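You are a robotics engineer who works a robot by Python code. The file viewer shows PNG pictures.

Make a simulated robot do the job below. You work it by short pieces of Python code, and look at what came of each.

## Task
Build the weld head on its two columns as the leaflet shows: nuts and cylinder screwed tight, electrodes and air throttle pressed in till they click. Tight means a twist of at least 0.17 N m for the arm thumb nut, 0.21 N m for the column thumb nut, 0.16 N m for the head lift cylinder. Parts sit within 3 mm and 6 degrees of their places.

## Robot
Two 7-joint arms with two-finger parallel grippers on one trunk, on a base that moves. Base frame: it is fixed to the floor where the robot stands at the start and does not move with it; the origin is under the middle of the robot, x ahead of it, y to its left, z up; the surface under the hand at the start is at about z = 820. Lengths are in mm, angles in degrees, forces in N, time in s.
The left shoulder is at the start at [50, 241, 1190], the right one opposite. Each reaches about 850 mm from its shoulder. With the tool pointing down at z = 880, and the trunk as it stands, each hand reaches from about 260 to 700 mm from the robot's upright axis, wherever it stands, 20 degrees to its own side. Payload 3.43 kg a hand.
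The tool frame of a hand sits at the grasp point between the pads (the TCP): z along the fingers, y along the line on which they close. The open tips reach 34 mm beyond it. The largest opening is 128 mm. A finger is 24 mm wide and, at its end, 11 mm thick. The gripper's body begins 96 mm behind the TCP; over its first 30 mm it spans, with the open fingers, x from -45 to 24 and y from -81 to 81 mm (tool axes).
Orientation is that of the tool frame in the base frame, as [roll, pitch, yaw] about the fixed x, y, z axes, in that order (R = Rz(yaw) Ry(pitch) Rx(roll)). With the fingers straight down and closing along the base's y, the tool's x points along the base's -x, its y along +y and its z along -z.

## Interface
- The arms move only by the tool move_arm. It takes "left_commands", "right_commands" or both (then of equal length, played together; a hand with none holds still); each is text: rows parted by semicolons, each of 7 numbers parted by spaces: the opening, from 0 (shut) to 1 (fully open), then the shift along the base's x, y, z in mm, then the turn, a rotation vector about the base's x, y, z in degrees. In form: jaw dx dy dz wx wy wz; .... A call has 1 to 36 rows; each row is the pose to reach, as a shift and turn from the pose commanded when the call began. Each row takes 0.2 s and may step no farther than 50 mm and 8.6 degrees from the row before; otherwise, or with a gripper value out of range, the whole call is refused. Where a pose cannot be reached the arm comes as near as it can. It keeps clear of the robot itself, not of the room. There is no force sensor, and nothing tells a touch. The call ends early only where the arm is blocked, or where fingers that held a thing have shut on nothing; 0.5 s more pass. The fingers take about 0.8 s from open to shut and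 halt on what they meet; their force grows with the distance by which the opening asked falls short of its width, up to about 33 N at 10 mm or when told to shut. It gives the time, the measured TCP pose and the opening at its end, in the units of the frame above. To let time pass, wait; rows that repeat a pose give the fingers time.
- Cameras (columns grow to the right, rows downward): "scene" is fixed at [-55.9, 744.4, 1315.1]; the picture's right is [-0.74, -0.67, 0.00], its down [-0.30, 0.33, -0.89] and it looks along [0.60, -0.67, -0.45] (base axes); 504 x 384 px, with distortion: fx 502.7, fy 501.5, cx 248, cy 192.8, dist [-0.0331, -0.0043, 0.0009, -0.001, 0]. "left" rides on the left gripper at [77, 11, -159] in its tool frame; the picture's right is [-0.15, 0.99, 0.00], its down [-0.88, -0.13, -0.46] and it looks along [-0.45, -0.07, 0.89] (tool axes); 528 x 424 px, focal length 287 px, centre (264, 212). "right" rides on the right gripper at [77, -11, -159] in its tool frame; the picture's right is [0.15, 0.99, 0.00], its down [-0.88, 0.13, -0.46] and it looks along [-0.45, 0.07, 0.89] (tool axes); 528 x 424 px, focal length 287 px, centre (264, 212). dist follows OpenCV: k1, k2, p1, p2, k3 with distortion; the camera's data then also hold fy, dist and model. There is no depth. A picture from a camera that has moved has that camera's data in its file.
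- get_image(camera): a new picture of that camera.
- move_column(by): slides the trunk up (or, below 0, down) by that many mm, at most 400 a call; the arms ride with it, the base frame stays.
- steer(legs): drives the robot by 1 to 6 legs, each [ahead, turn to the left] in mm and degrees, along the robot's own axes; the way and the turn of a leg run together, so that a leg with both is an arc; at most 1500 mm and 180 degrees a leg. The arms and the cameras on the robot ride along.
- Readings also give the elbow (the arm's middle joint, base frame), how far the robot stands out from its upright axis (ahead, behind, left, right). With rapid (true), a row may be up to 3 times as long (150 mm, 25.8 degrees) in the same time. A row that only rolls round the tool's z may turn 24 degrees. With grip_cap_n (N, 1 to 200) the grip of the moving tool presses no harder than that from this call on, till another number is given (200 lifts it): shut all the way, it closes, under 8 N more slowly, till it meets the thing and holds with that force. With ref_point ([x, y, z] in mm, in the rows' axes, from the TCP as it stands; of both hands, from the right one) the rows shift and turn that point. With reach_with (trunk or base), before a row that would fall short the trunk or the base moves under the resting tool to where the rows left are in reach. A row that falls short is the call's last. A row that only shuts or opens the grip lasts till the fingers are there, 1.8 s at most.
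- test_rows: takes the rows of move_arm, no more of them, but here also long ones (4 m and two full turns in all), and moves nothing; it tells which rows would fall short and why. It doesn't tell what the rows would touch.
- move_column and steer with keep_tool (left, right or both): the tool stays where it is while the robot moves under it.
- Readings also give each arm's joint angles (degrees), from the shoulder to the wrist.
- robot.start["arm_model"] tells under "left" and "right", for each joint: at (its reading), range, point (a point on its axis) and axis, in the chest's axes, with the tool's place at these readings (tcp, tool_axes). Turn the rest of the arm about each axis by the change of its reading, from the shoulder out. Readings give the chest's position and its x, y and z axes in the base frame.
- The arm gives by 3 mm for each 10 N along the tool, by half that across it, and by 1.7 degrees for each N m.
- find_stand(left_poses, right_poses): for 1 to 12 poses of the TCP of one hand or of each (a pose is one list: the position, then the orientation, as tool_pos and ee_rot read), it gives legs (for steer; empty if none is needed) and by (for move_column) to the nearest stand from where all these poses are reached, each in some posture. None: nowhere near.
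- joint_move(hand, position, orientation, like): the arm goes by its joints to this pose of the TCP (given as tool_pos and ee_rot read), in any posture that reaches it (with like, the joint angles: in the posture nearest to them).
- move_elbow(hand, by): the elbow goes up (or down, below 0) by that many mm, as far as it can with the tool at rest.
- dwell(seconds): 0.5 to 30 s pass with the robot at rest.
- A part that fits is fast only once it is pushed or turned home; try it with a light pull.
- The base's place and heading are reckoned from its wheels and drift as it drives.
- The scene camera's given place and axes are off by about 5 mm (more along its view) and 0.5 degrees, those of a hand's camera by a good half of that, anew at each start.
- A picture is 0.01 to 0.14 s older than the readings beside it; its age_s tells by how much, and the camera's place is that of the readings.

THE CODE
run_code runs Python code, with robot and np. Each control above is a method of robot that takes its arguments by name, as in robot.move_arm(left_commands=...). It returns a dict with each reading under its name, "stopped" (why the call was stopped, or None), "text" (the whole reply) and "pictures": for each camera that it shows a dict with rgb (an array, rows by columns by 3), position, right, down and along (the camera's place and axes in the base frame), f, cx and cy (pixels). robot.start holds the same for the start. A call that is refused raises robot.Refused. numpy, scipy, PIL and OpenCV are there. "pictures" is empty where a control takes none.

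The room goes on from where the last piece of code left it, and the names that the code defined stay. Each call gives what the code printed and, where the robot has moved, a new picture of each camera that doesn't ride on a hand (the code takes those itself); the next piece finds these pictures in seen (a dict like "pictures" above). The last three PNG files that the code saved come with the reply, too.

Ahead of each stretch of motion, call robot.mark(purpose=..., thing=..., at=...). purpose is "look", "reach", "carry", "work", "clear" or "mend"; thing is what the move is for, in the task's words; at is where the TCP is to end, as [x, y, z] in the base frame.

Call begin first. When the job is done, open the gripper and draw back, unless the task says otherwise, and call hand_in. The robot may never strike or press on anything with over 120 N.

Request:
begin()

```text
The code runs in /workdir/runs/start0.
time: 0.0
left_tool_pos: [388.4, 206.5, 1193.9]
left_ee_rot: [-180.0, 0.1, -179.9]
left_finger_gap: 127.7
left_joint angles: [117.1, 44.5, -79.1, 101.5, 117.0, -114.0, 64.9]
left_elbow: [257.2, 445.0, 1300.3]
right_tool_pos: [346.0, -138.7, 1184.8]
right_ee_rot: [-179.9, 0.0, -180.0]
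right_finger_gap: 128.2
right_joint angles: [109.5, 34.8, -67.7, 108.5, 118.3, -114.8, 83.3]
right_elbow: [294.3, -402.7, 1286.9]
trunk travel left (down, up): [-361.0, 40.0]
robot x, y, heading: [1.3, 1.3, -0.0]
stands out: [434.0, 280.0, 511.0, 470.0]
chest position: [-0.1, -0.7, 1189.9]
chest axes: [[1.0, 0.0, 0.0], [0.0, 1.0, 0.0], [0.0, 0.0, 1.0]]
at 0 s; pictures: scene
```

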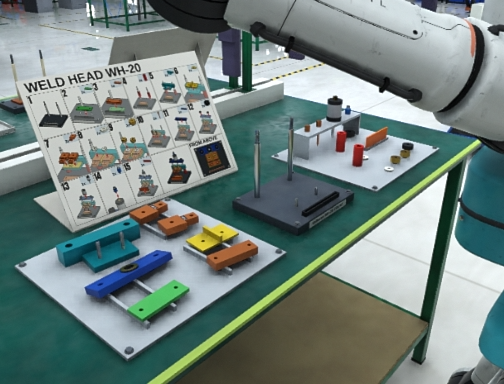

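```python
from PIL import Image
import cv2, json
print({k:v for k,v in robot.start.items() if k not in('pictures',)})
P={}
for c in ['scene','left','right']:
    r=robot.get_image(camera=c)
    p=r['pictures'][c]; P[c]=p
    print(c,{k:v for k,v in p.items() if k!='rgb'})
    Image.fromarray(p['rgb']).resize((p['rgb'].shape[1]*3,p['rgb'].shape[0]*3),Image.LANCZOS).save(f'{c}0.png')
```

```text
{'stopped': None, 'text': 'time: 0.0\nleft_tool_pos: [388.4, 206.5, 1193.9]\nleft_ee_rot: [-180.0, 0.1, -179.9]\nleft_finger_gap: 127.7\nleft_joint angles: [117.1, 44.5, -79.1, 101.5, 117.0, -114.0, 64.9]\nleft_elbow: [257.2, 445.0, 1300.3]\nright_tool_pos: [346.0, -138.7, 1184.8]\nright_ee_rot: [-179.9, 0.0, -180.0]\nright_finger_gap: 128.2\nright_joint angles: [109.5, 34.8, -67.7, 108.5, 118.3, -114.8, 83.3]\nright_elbow: [294.3, -402.7, 1286.9]\ntrunk travel left (down, up): [-361.0, 40.0]\nrobot x, y, heading: [1.3, 1.3, -0.0]\nstands out: [434.0, 280.0, 511.0, 470.0]\nchest position: [-0.1, -0.7, 1189.9]\nchest axes: [[1.0, 0.0, 0.0], [0.0, 1.0, 0.0], [0.0, 0.0, 1.0]]', 'time': 0.0, 'left_tool_pos': [388.4, 206.5, 1193.9], 'left_ee_rot': [-180.0, 0.1, -179.9], 'left_finger_gap': 127.7, 'left_joint angles': [117.1, 44.5, -79.1, 101.5, 117.0, -114.0, 64.9], 'left_elbow': [257.2, 445.0, 1300.3], 'right_tool_pos': [346.0, -138.7, 1184.8], 'right_ee_rot': [-179.9, 0.0, -180.0], 'right_finger_gap': 128.2, 'right_joint angles': [109.5, 34.8, -67.7, 108.5, 118.3, -114.8, 83.3], 'right_elbow': [294.3, -402.7, 1286.9], 'trunk travel left (down, up)': [-361.0, 40.0], 'robot x, y, heading': [1.3, 1.3, -0.0], 'stands out': [434.0, 280.0, 511.0, 470.0], 'chest position': [-0.1, -0.7, 1189.9], 'chest axes': [[1.0, 0.0, 0.0], [0.0, 1.0, 0.0], [0.0, 0.0, 1.0]], 'arm_model': {'left': {'at': [117.06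, 44.53, -79.1, 101.53, 116.97, -113.96, 64.85], 'range': [[-66.0, 170.0], [-23.0, 147.0], [-147.0, 147.0], [2.0, 144.0], [-164.0, 164.0], [-115.0, 115.0], [-172.0, 172.0]], 'point': [[50.0, 176.8, 0.0], [50.0, 241.2, 0.0], [109.0, 306.4, 30.2], [257.3, 444.5, 110.2], [309.3, 376.2, 157.5], [388.8, 207.7, 240.6], [388.8, 207.6, 185.6]], 'axis': [[0.0, -1.0, 0.0], [-0.455, 0.0, 0.8905], [-0.6348, -0.7013, -0.3244], [0.5648, -0.1348, -0.8141], [-0.3897, 0.8261, -0.4071], [-0.9044, -0.4266, 0.0001], [-0.0004, 0.001, 1.0]], 'slides': [False, False, False, False, False, False, False], 'tcp': [388.9, 207.4, 4.6], 'tool_axes': [[-1.0, -0.0019, -0.0004], [-0.0019, 1.0, -0.001], [0.0004, -0.001, -1.0]]}, 'right': {'at': [109.53, 34.81, -67.67, 108.51, 118.31, -114.79, 83.34], 'range': [[-66.0, 170.0], [-23.0, 147.0], [-147.0, 147.0], [2.0, 144.0], [-164.0, 164.0], [-115.0, 115.0], [-172.0, 172.0]], 'point': [[50.0, -176.7, 0.0], [50.0, -241.1, 0.0], [122.0, -294.2, 25.5], [297.3, -402.9, 95.8], [324.5, -322.4, 144.7], [346.1, -138.5, 230.3], [346.0, -138.4, 175.3]], 'axis': [[0.0, -1.0, 0.0], [0.3343, 0.0, -0.9425], [0.7738, -0.5708, 0.2745], [-0.5136, -0.3119, 0.7993], [0.1058, 0.9015, 0.4197], [0.9932, -0.1163, -0.0006], [-0.0005, 0.0005, -1.0]], 'slides': [False, False, False, False, False, False, False], 'tcp': [345.9, -138.4, -5.7], 'tool_axes': [[-1.0, 0.0003, 0.0005], [0.0003, 1.0, 0.0005], [-0.0005, 0.0005, -1.0]]}}}
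scene {'position': array([ -55.9,  744.4, 1315.1]), 'right': array([-0.7444, -0.6678,  0.    ]), 'down': array([-0.2998,  0.3342, -0.8936]), 'along': array([ 0.5967, -0.6652, -0.4489]), 'f': 502.7, 'cx': 248.0, 'cy': 192.8, 'fy': 501.5, 'dist': array([-0.0331, -0.0043,  0.0009, -0.001 ,  0.    ]), 'model': 'radial', 'age_s': 0.018}
left {'position': array([ 311.4,  219.3, 1353. ]), 'right': array([ 0.1434,  0.9897, -0.001 ]), 'down': array([ 0.8811, -0.1272,  0.4554]), 'along': array([ 0.4506, -0.0662, -0.8903]), 'f': 287.2, 'cx': 264.0, 'cy': 212.0, 'age_s': 0.028}
right {'position': array([ 268.4, -150.3, 1342.1]), 'right': array([-1.457e-01,  9.894e-01, -7.000e-04]), 'down': array([0.8811, 0.1301, 0.4547]), 'along': array([ 0.45  ,  0.0657, -0.8906]), 'f': 287.2, 'cx': 264.0, 'cy': 212.0, 'age_s': 0.034}
at 0 s; pictures: scene0.png, left0.png, right0.png
```

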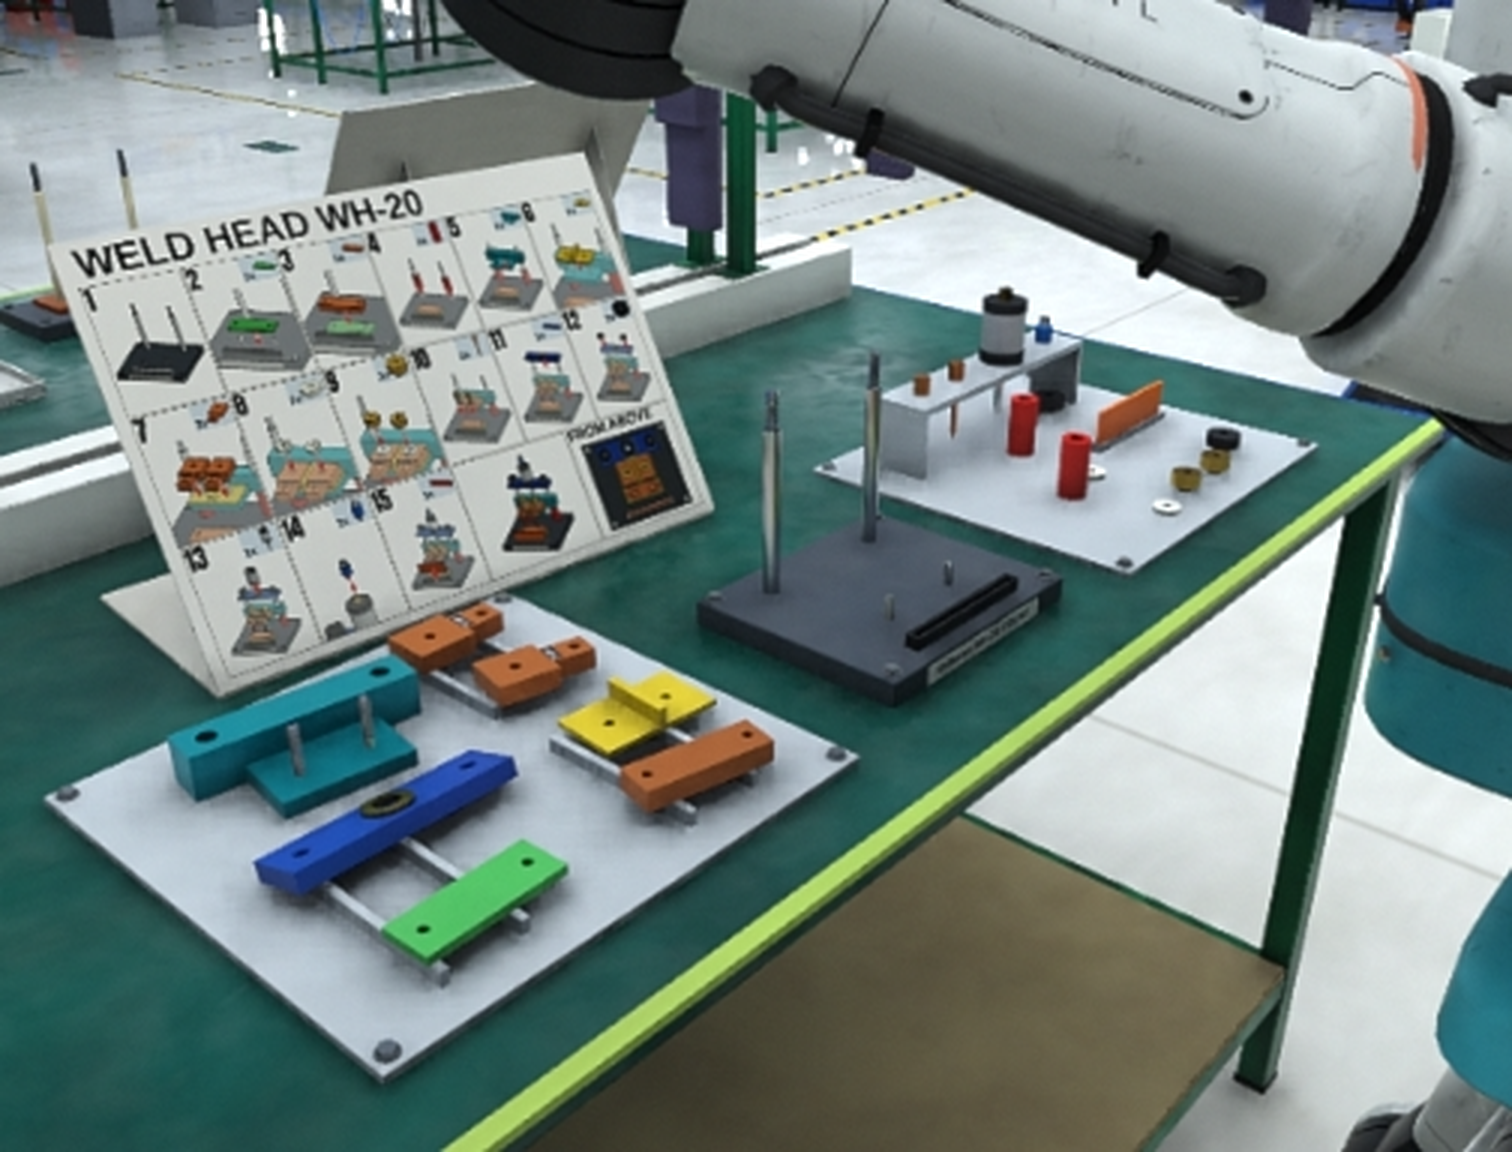

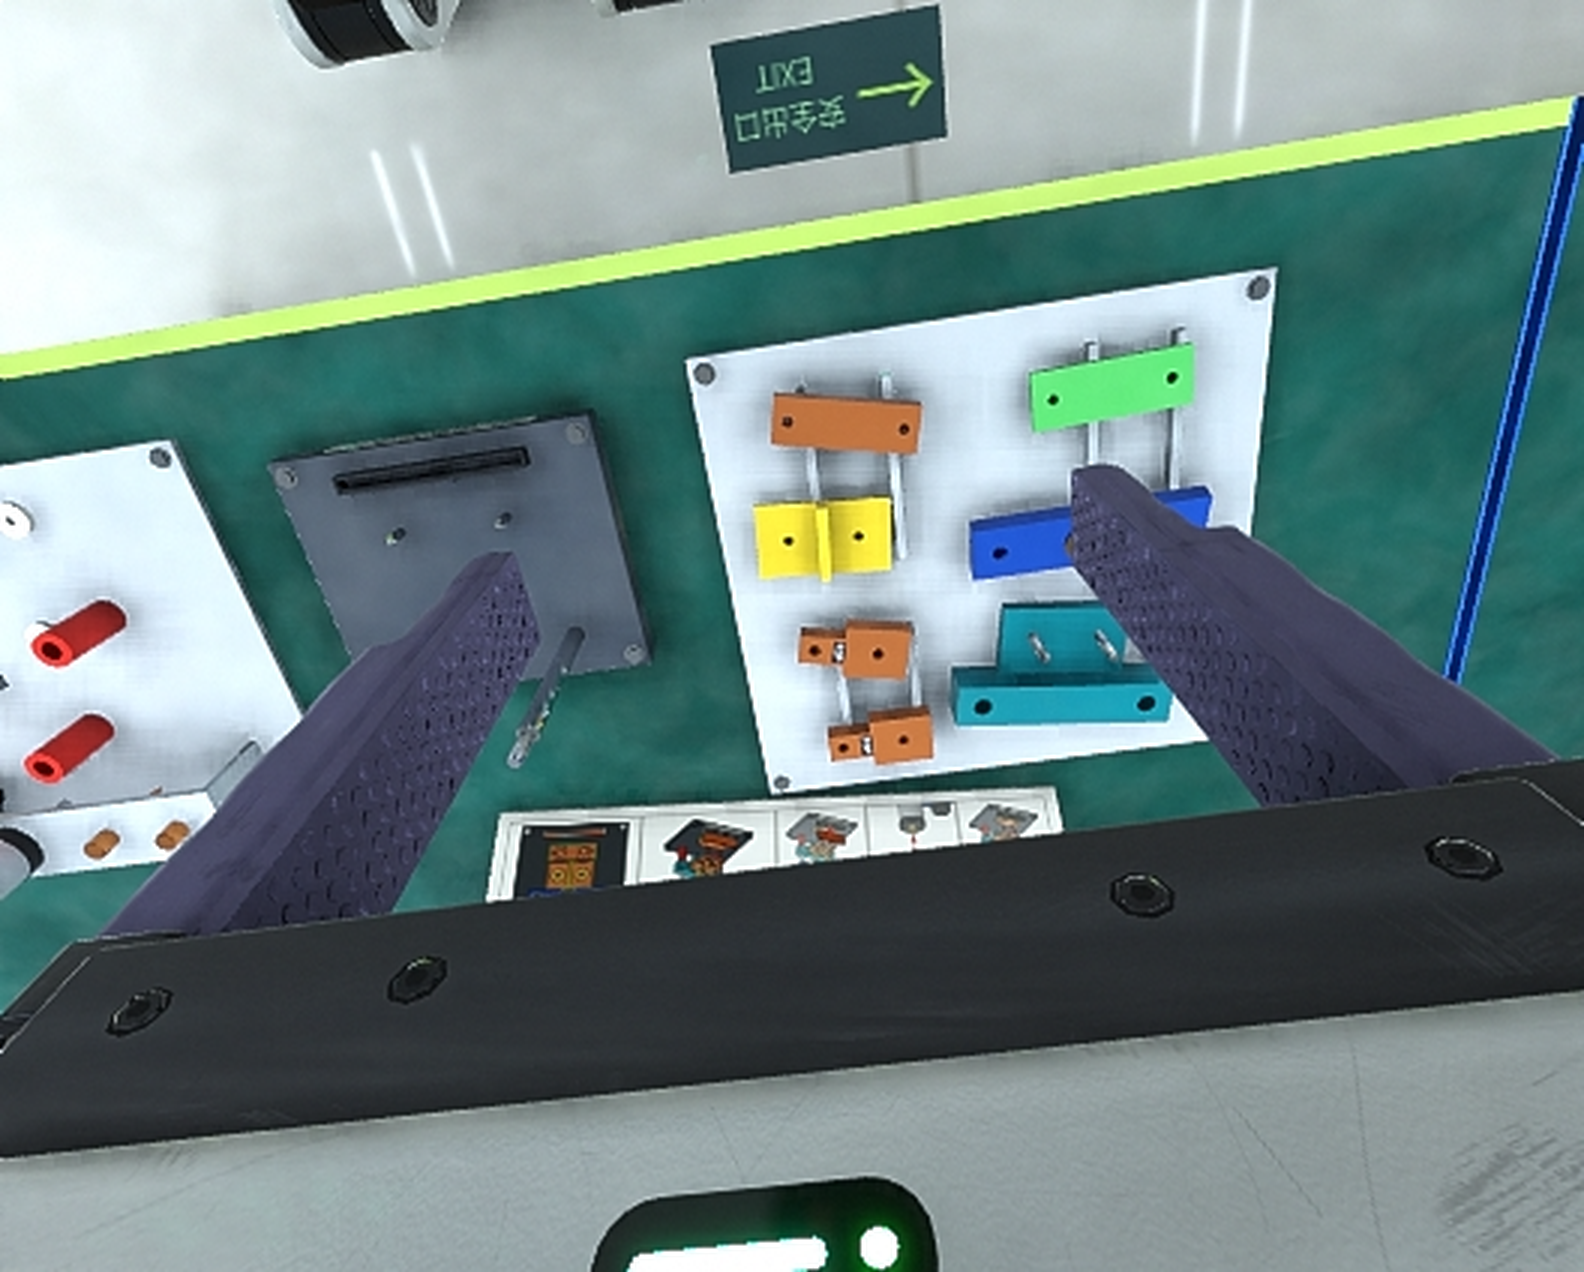

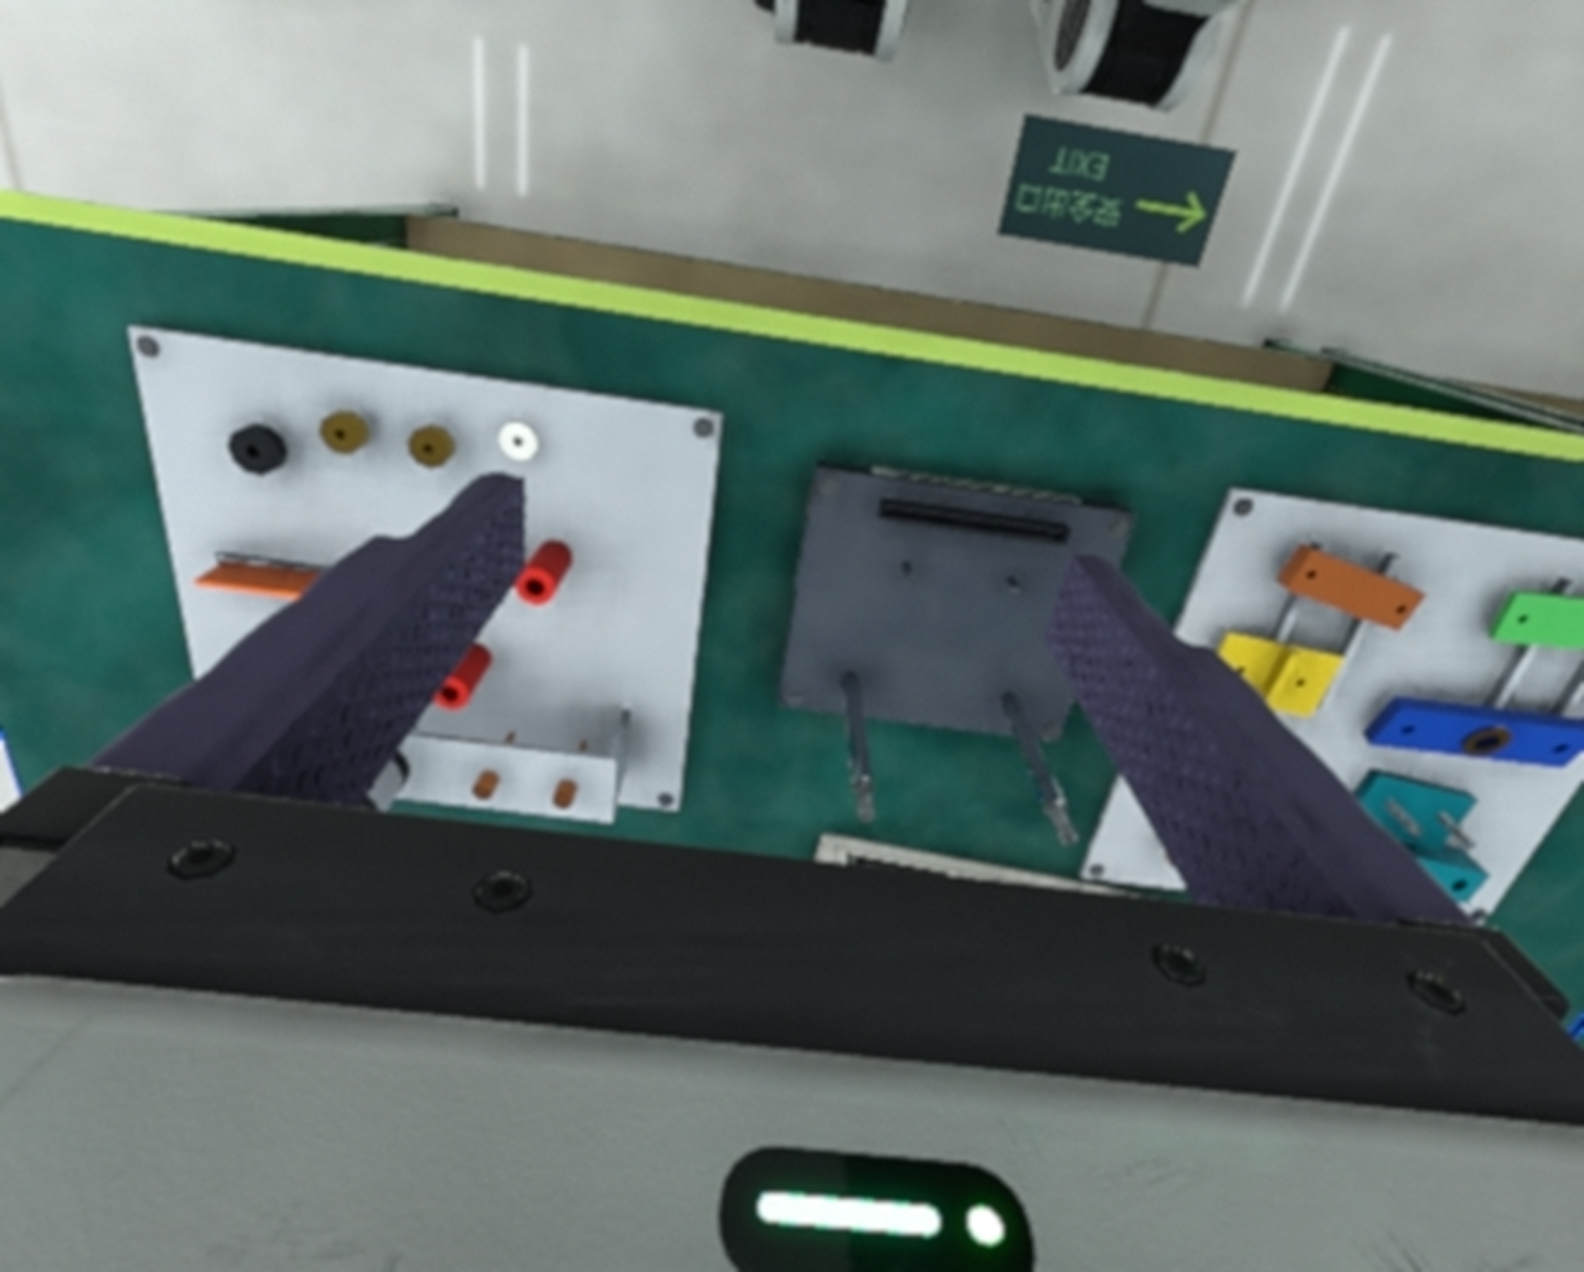

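```python
def grab(c,n=1):
    ims=[]
    for i in range(n):
        r=robot.get_image(camera=c); p=r['pictures'][c]; ims.append(p['rgb'].astype(np.float32))
    p=dict(p); p['rgb']=np.clip(np.mean(ims,0)+0.5,0,255).astype(np.uint8); p['rgbf']=np.mean(ims,0)
    return p
S0=grab('scene',8)
src=np.float32([[50,245],[585,155],[716,512],[219,695]])/3
W,H=1700,1200
M=cv2.getPerspectiveTransform(src,np.float32([[0,0],[W,0],[W,H],[0,H]]))
im=cv2.warpPerspective(S0['rgb'],M,(W,H),flags=cv2.INTER_LANCZOS4)
Image.fromarray(im).save('leaf.png')
def crop(p,x0,y0,x1,y1,s,name):
    im=p['rgb'] if isinstance(p,dict) else p
    Image.fromarray(im[y0:y1,x0:x1]).resize(((x1-x0)*s,(y1-y0)*s),Image.BICUBIC).save(name)
crop(S0,230,85,450,245,7,'s_r.png')
crop(S0,10,190,300,365,5,'s_l.png')
```

```text
at 0 s; pictures: leaf.png, s_r.png, s_l.png
```

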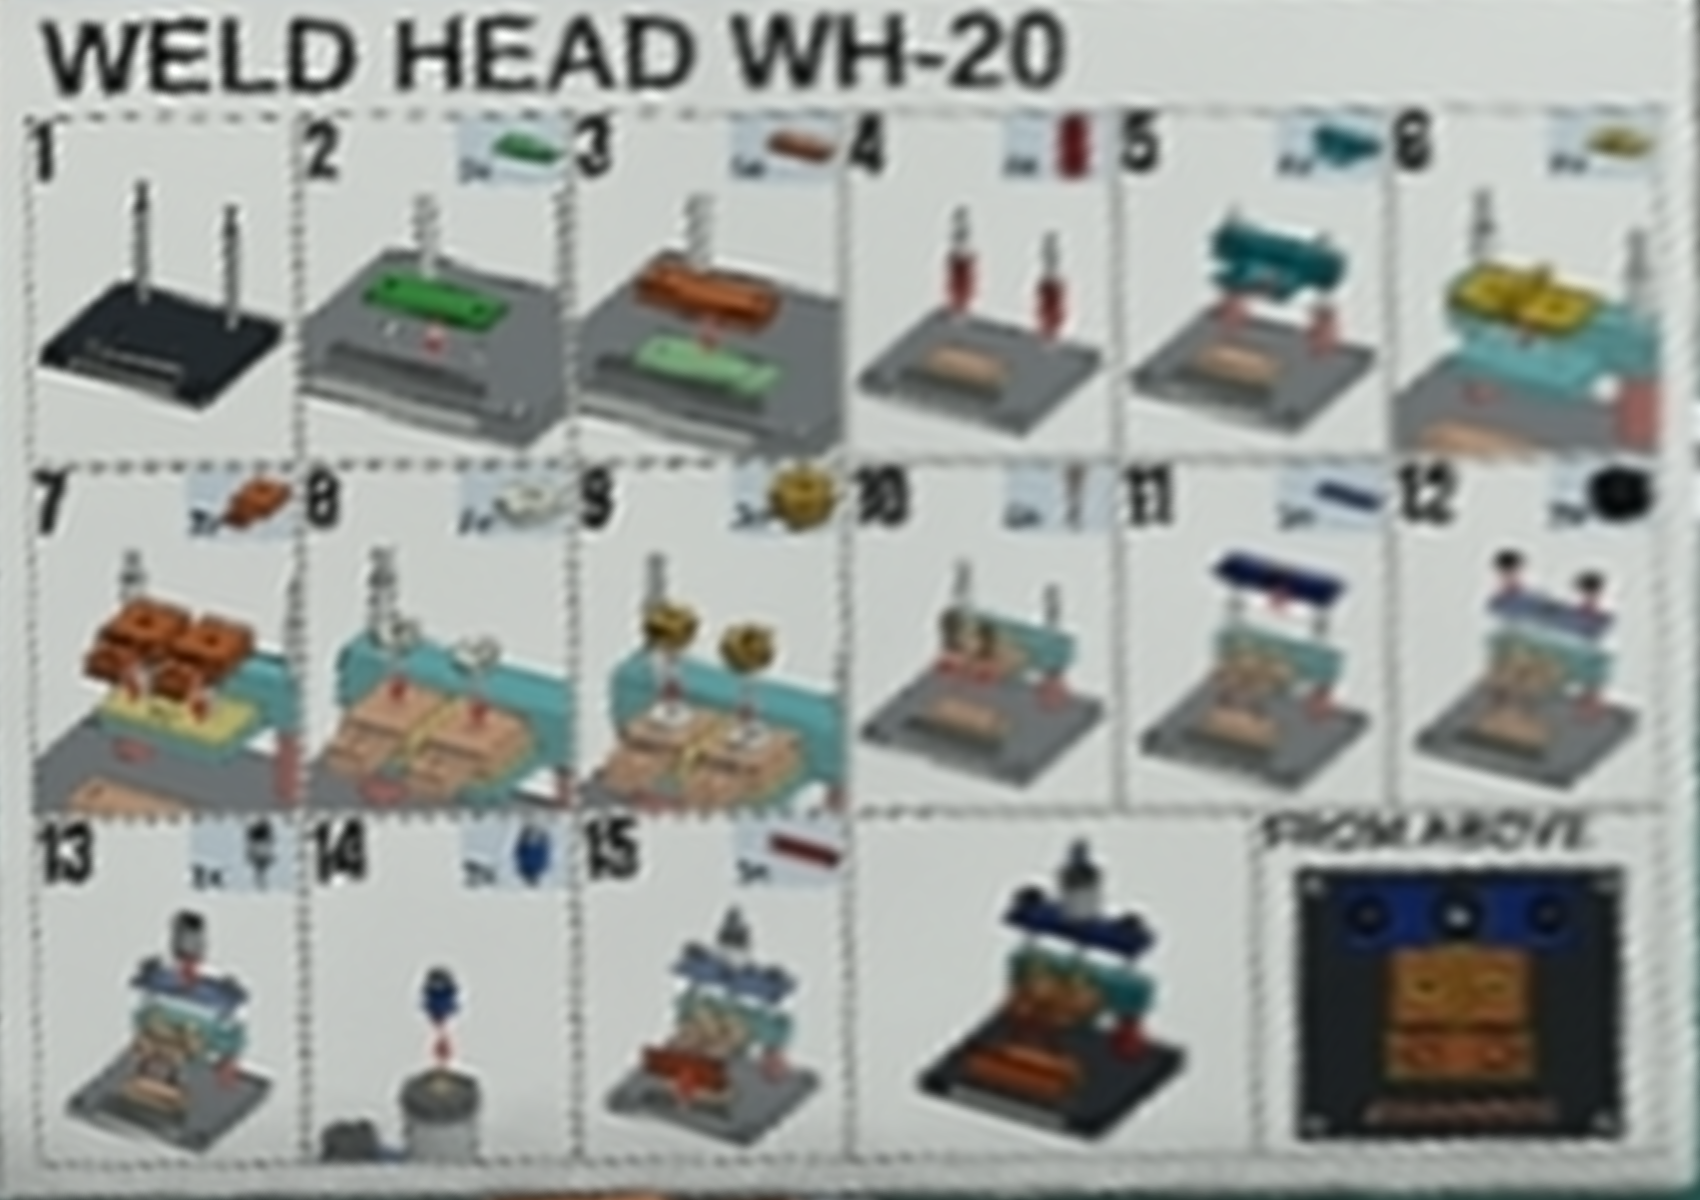

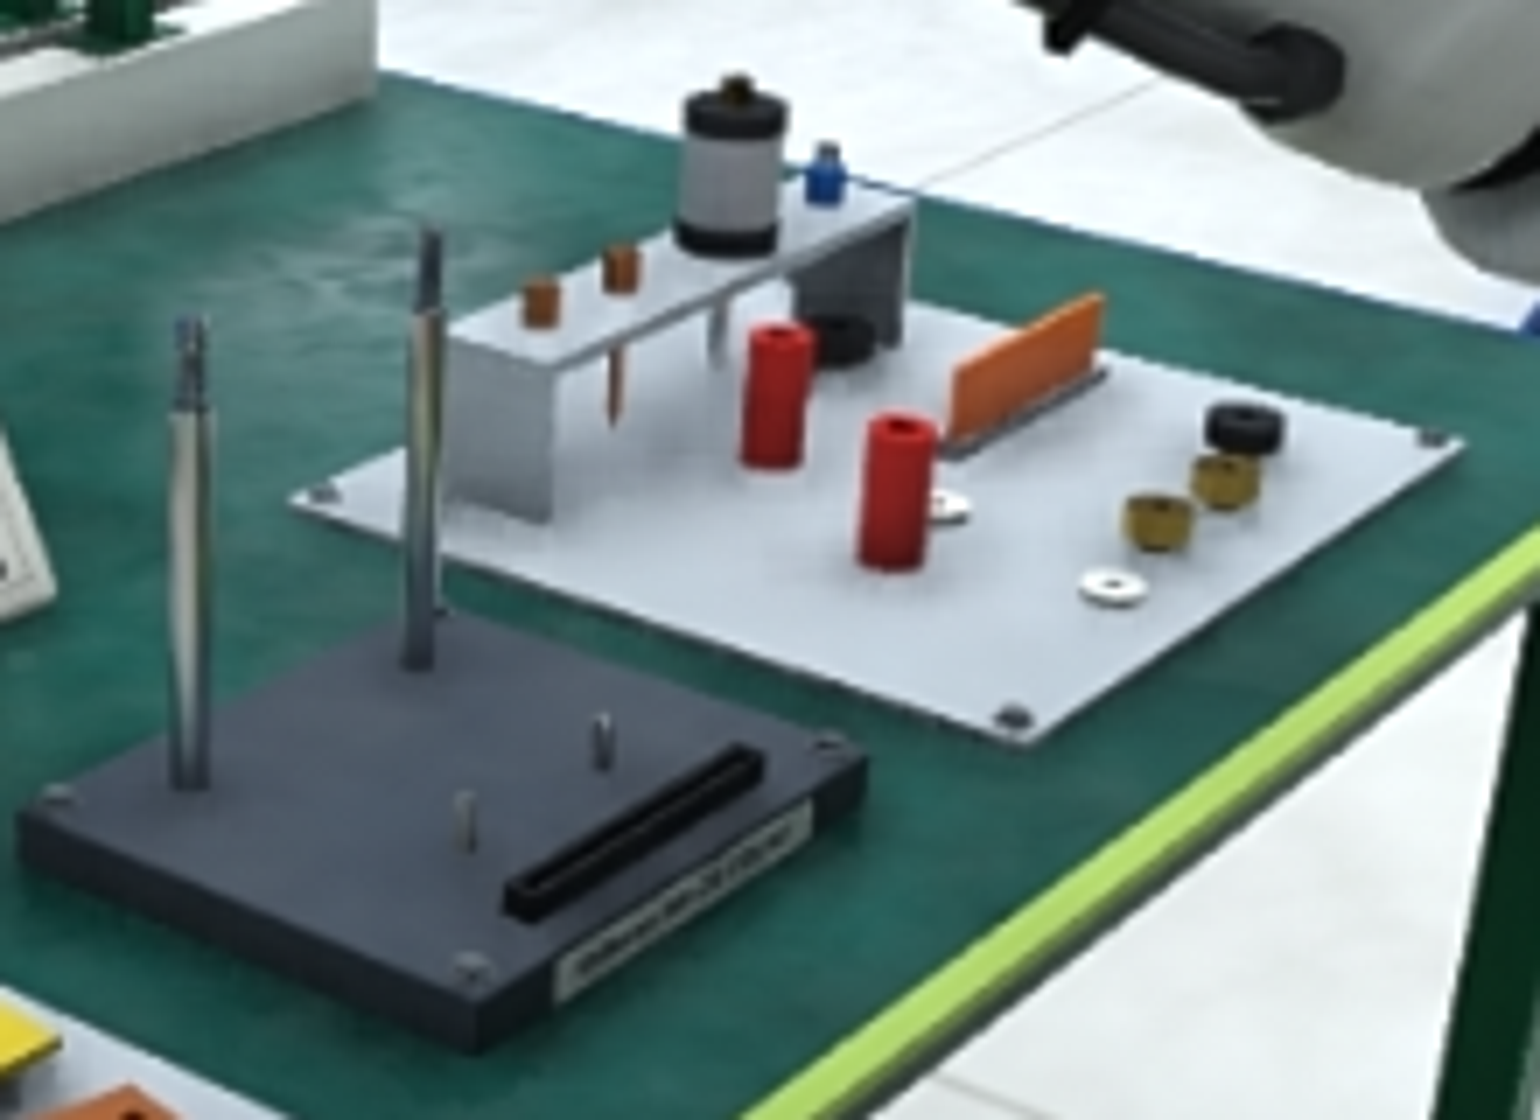

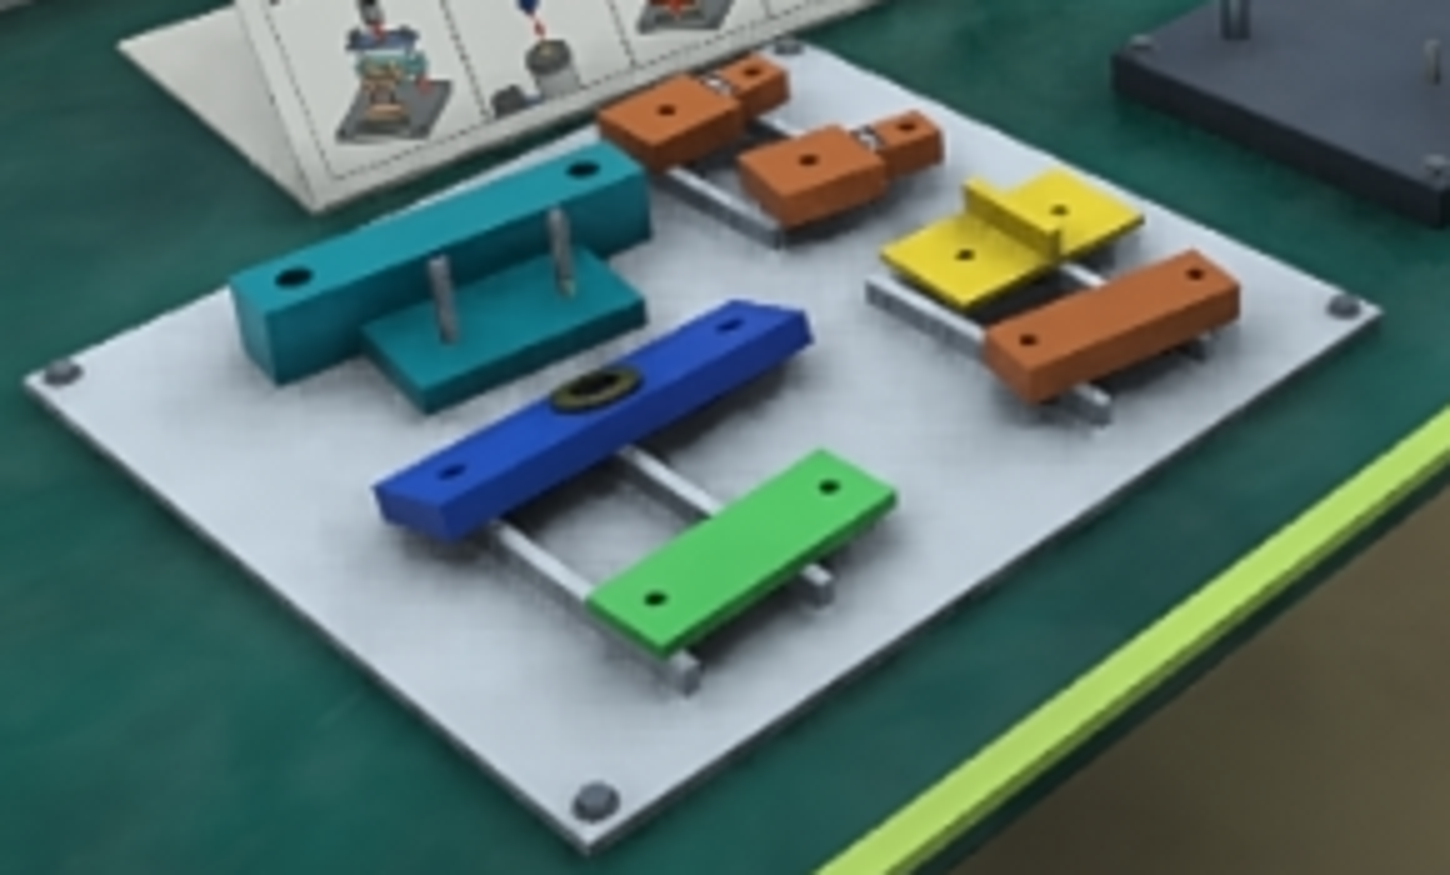

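```python
import time
from scipy.spatial.transform import Rotation as Rot
from scipy.optimize import least_squares
from scipy import ndimage as ndi
from PIL import ImageDraw
def grab(c,n=4):
    ims=[]
    for i in range(n):
        r=robot.get_image(camera=c); p=r['pictures'][c]; ims.append(p['rgb'].astype(np.float32))
    p=dict(p); p['rgbf']=np.mean(ims,0); p['rgb']=np.clip(p['rgbf']+0.5,0,255).astype(np.uint8); p['cam']=c
    p['read']={k:v for k,v in r.items() if k not in('pictures',)}
    return p
L0=grab('left',6); R0=grab('right',6); S0=grab('scene',8)
print(L0['read'])
print({k:v for k,v in L0.items() if k not in('rgb','rgbf','read')})
def zoom(p,x0,y0,x1,y1,s,name,pts=None,lines=None,gain=1.0,step=10,gamma=1.0):
    a=p['rgbf'] if isinstance(p,dict) else p
    x0,y0,x1,y1=[int(round(v)) for v in (x0,y0,x1,y1)]
    M=np.float32([[s,0,(-x0+0.5)*s-0.5],[0,s,(-y0+0.5)*s-0.5]])
    b=cv2.warpAffine(a.astype(np.float32),M,((x1-x0)*s,(y1-y0)*s),flags=cv2.INTER_CUBIC)
    b=255*np.clip(b*gain/255,0,1)**gamma
    im=Image.fromarray(b.astype(np.uint8)); d=ImageDraw.Draw(im)
    T=lambda u,v:((u-x0+0.5)*s-0.5,(v-y0+0.5)*s-0.5)
    for u in range((x0//step+1)*step,x1,step):
        X=T(u,0)[0]; d.line([X,0,X,8],fill=(255,0,255)); d.text((X+2,8),str(u),fill=(255,0,255))
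    for v in range((y0//step+1)*step,y1,step):
        Y=T(0,v)[1]; d.line([0,Y,8,Y],fill=(255,0,255)); d.text((10,Y-5),str(v),fill=(255,0,255))
    if pts is not None:
        for q in pts:
            X,Y=T(q[0],q[1]); d.line([X-4,Y,X+4,Y],fill=(255,0,255)); d.line([X,Y-4,X,Y+4],fill=(255,0,255))
    if lines is not None:
        for l in lines:
            d.line([T(*q) for q in l],fill=(255,0,255),width=1)
    if name: im.save(name)
    return im
zoom(L0,220,80,440,275,7,'a.png')
zoom(L0,80,125,230,270,8,'b.png',gamma=0.7)
zoom(R0,250,145,390,295,8,'c.png',gamma=0.7)
```

```text
{'stopped': None, 'text': 'taken', 'taken': ''}
{'position': array([ 311.4,  219.3, 1353. ]), 'right': array([ 0.1434,  0.9897, -0.001 ]), 'down': array([ 0.8811, -0.1272,  0.4554]), 'along': array([ 0.4506, -0.0662, -0.8903]), 'f': 287.2, 'cx': 264.0, 'cy': 212.0, 'age_s': 0.028, 'cam': 'left'}
at 0 s; pictures: a.png, b.png, c.png
```

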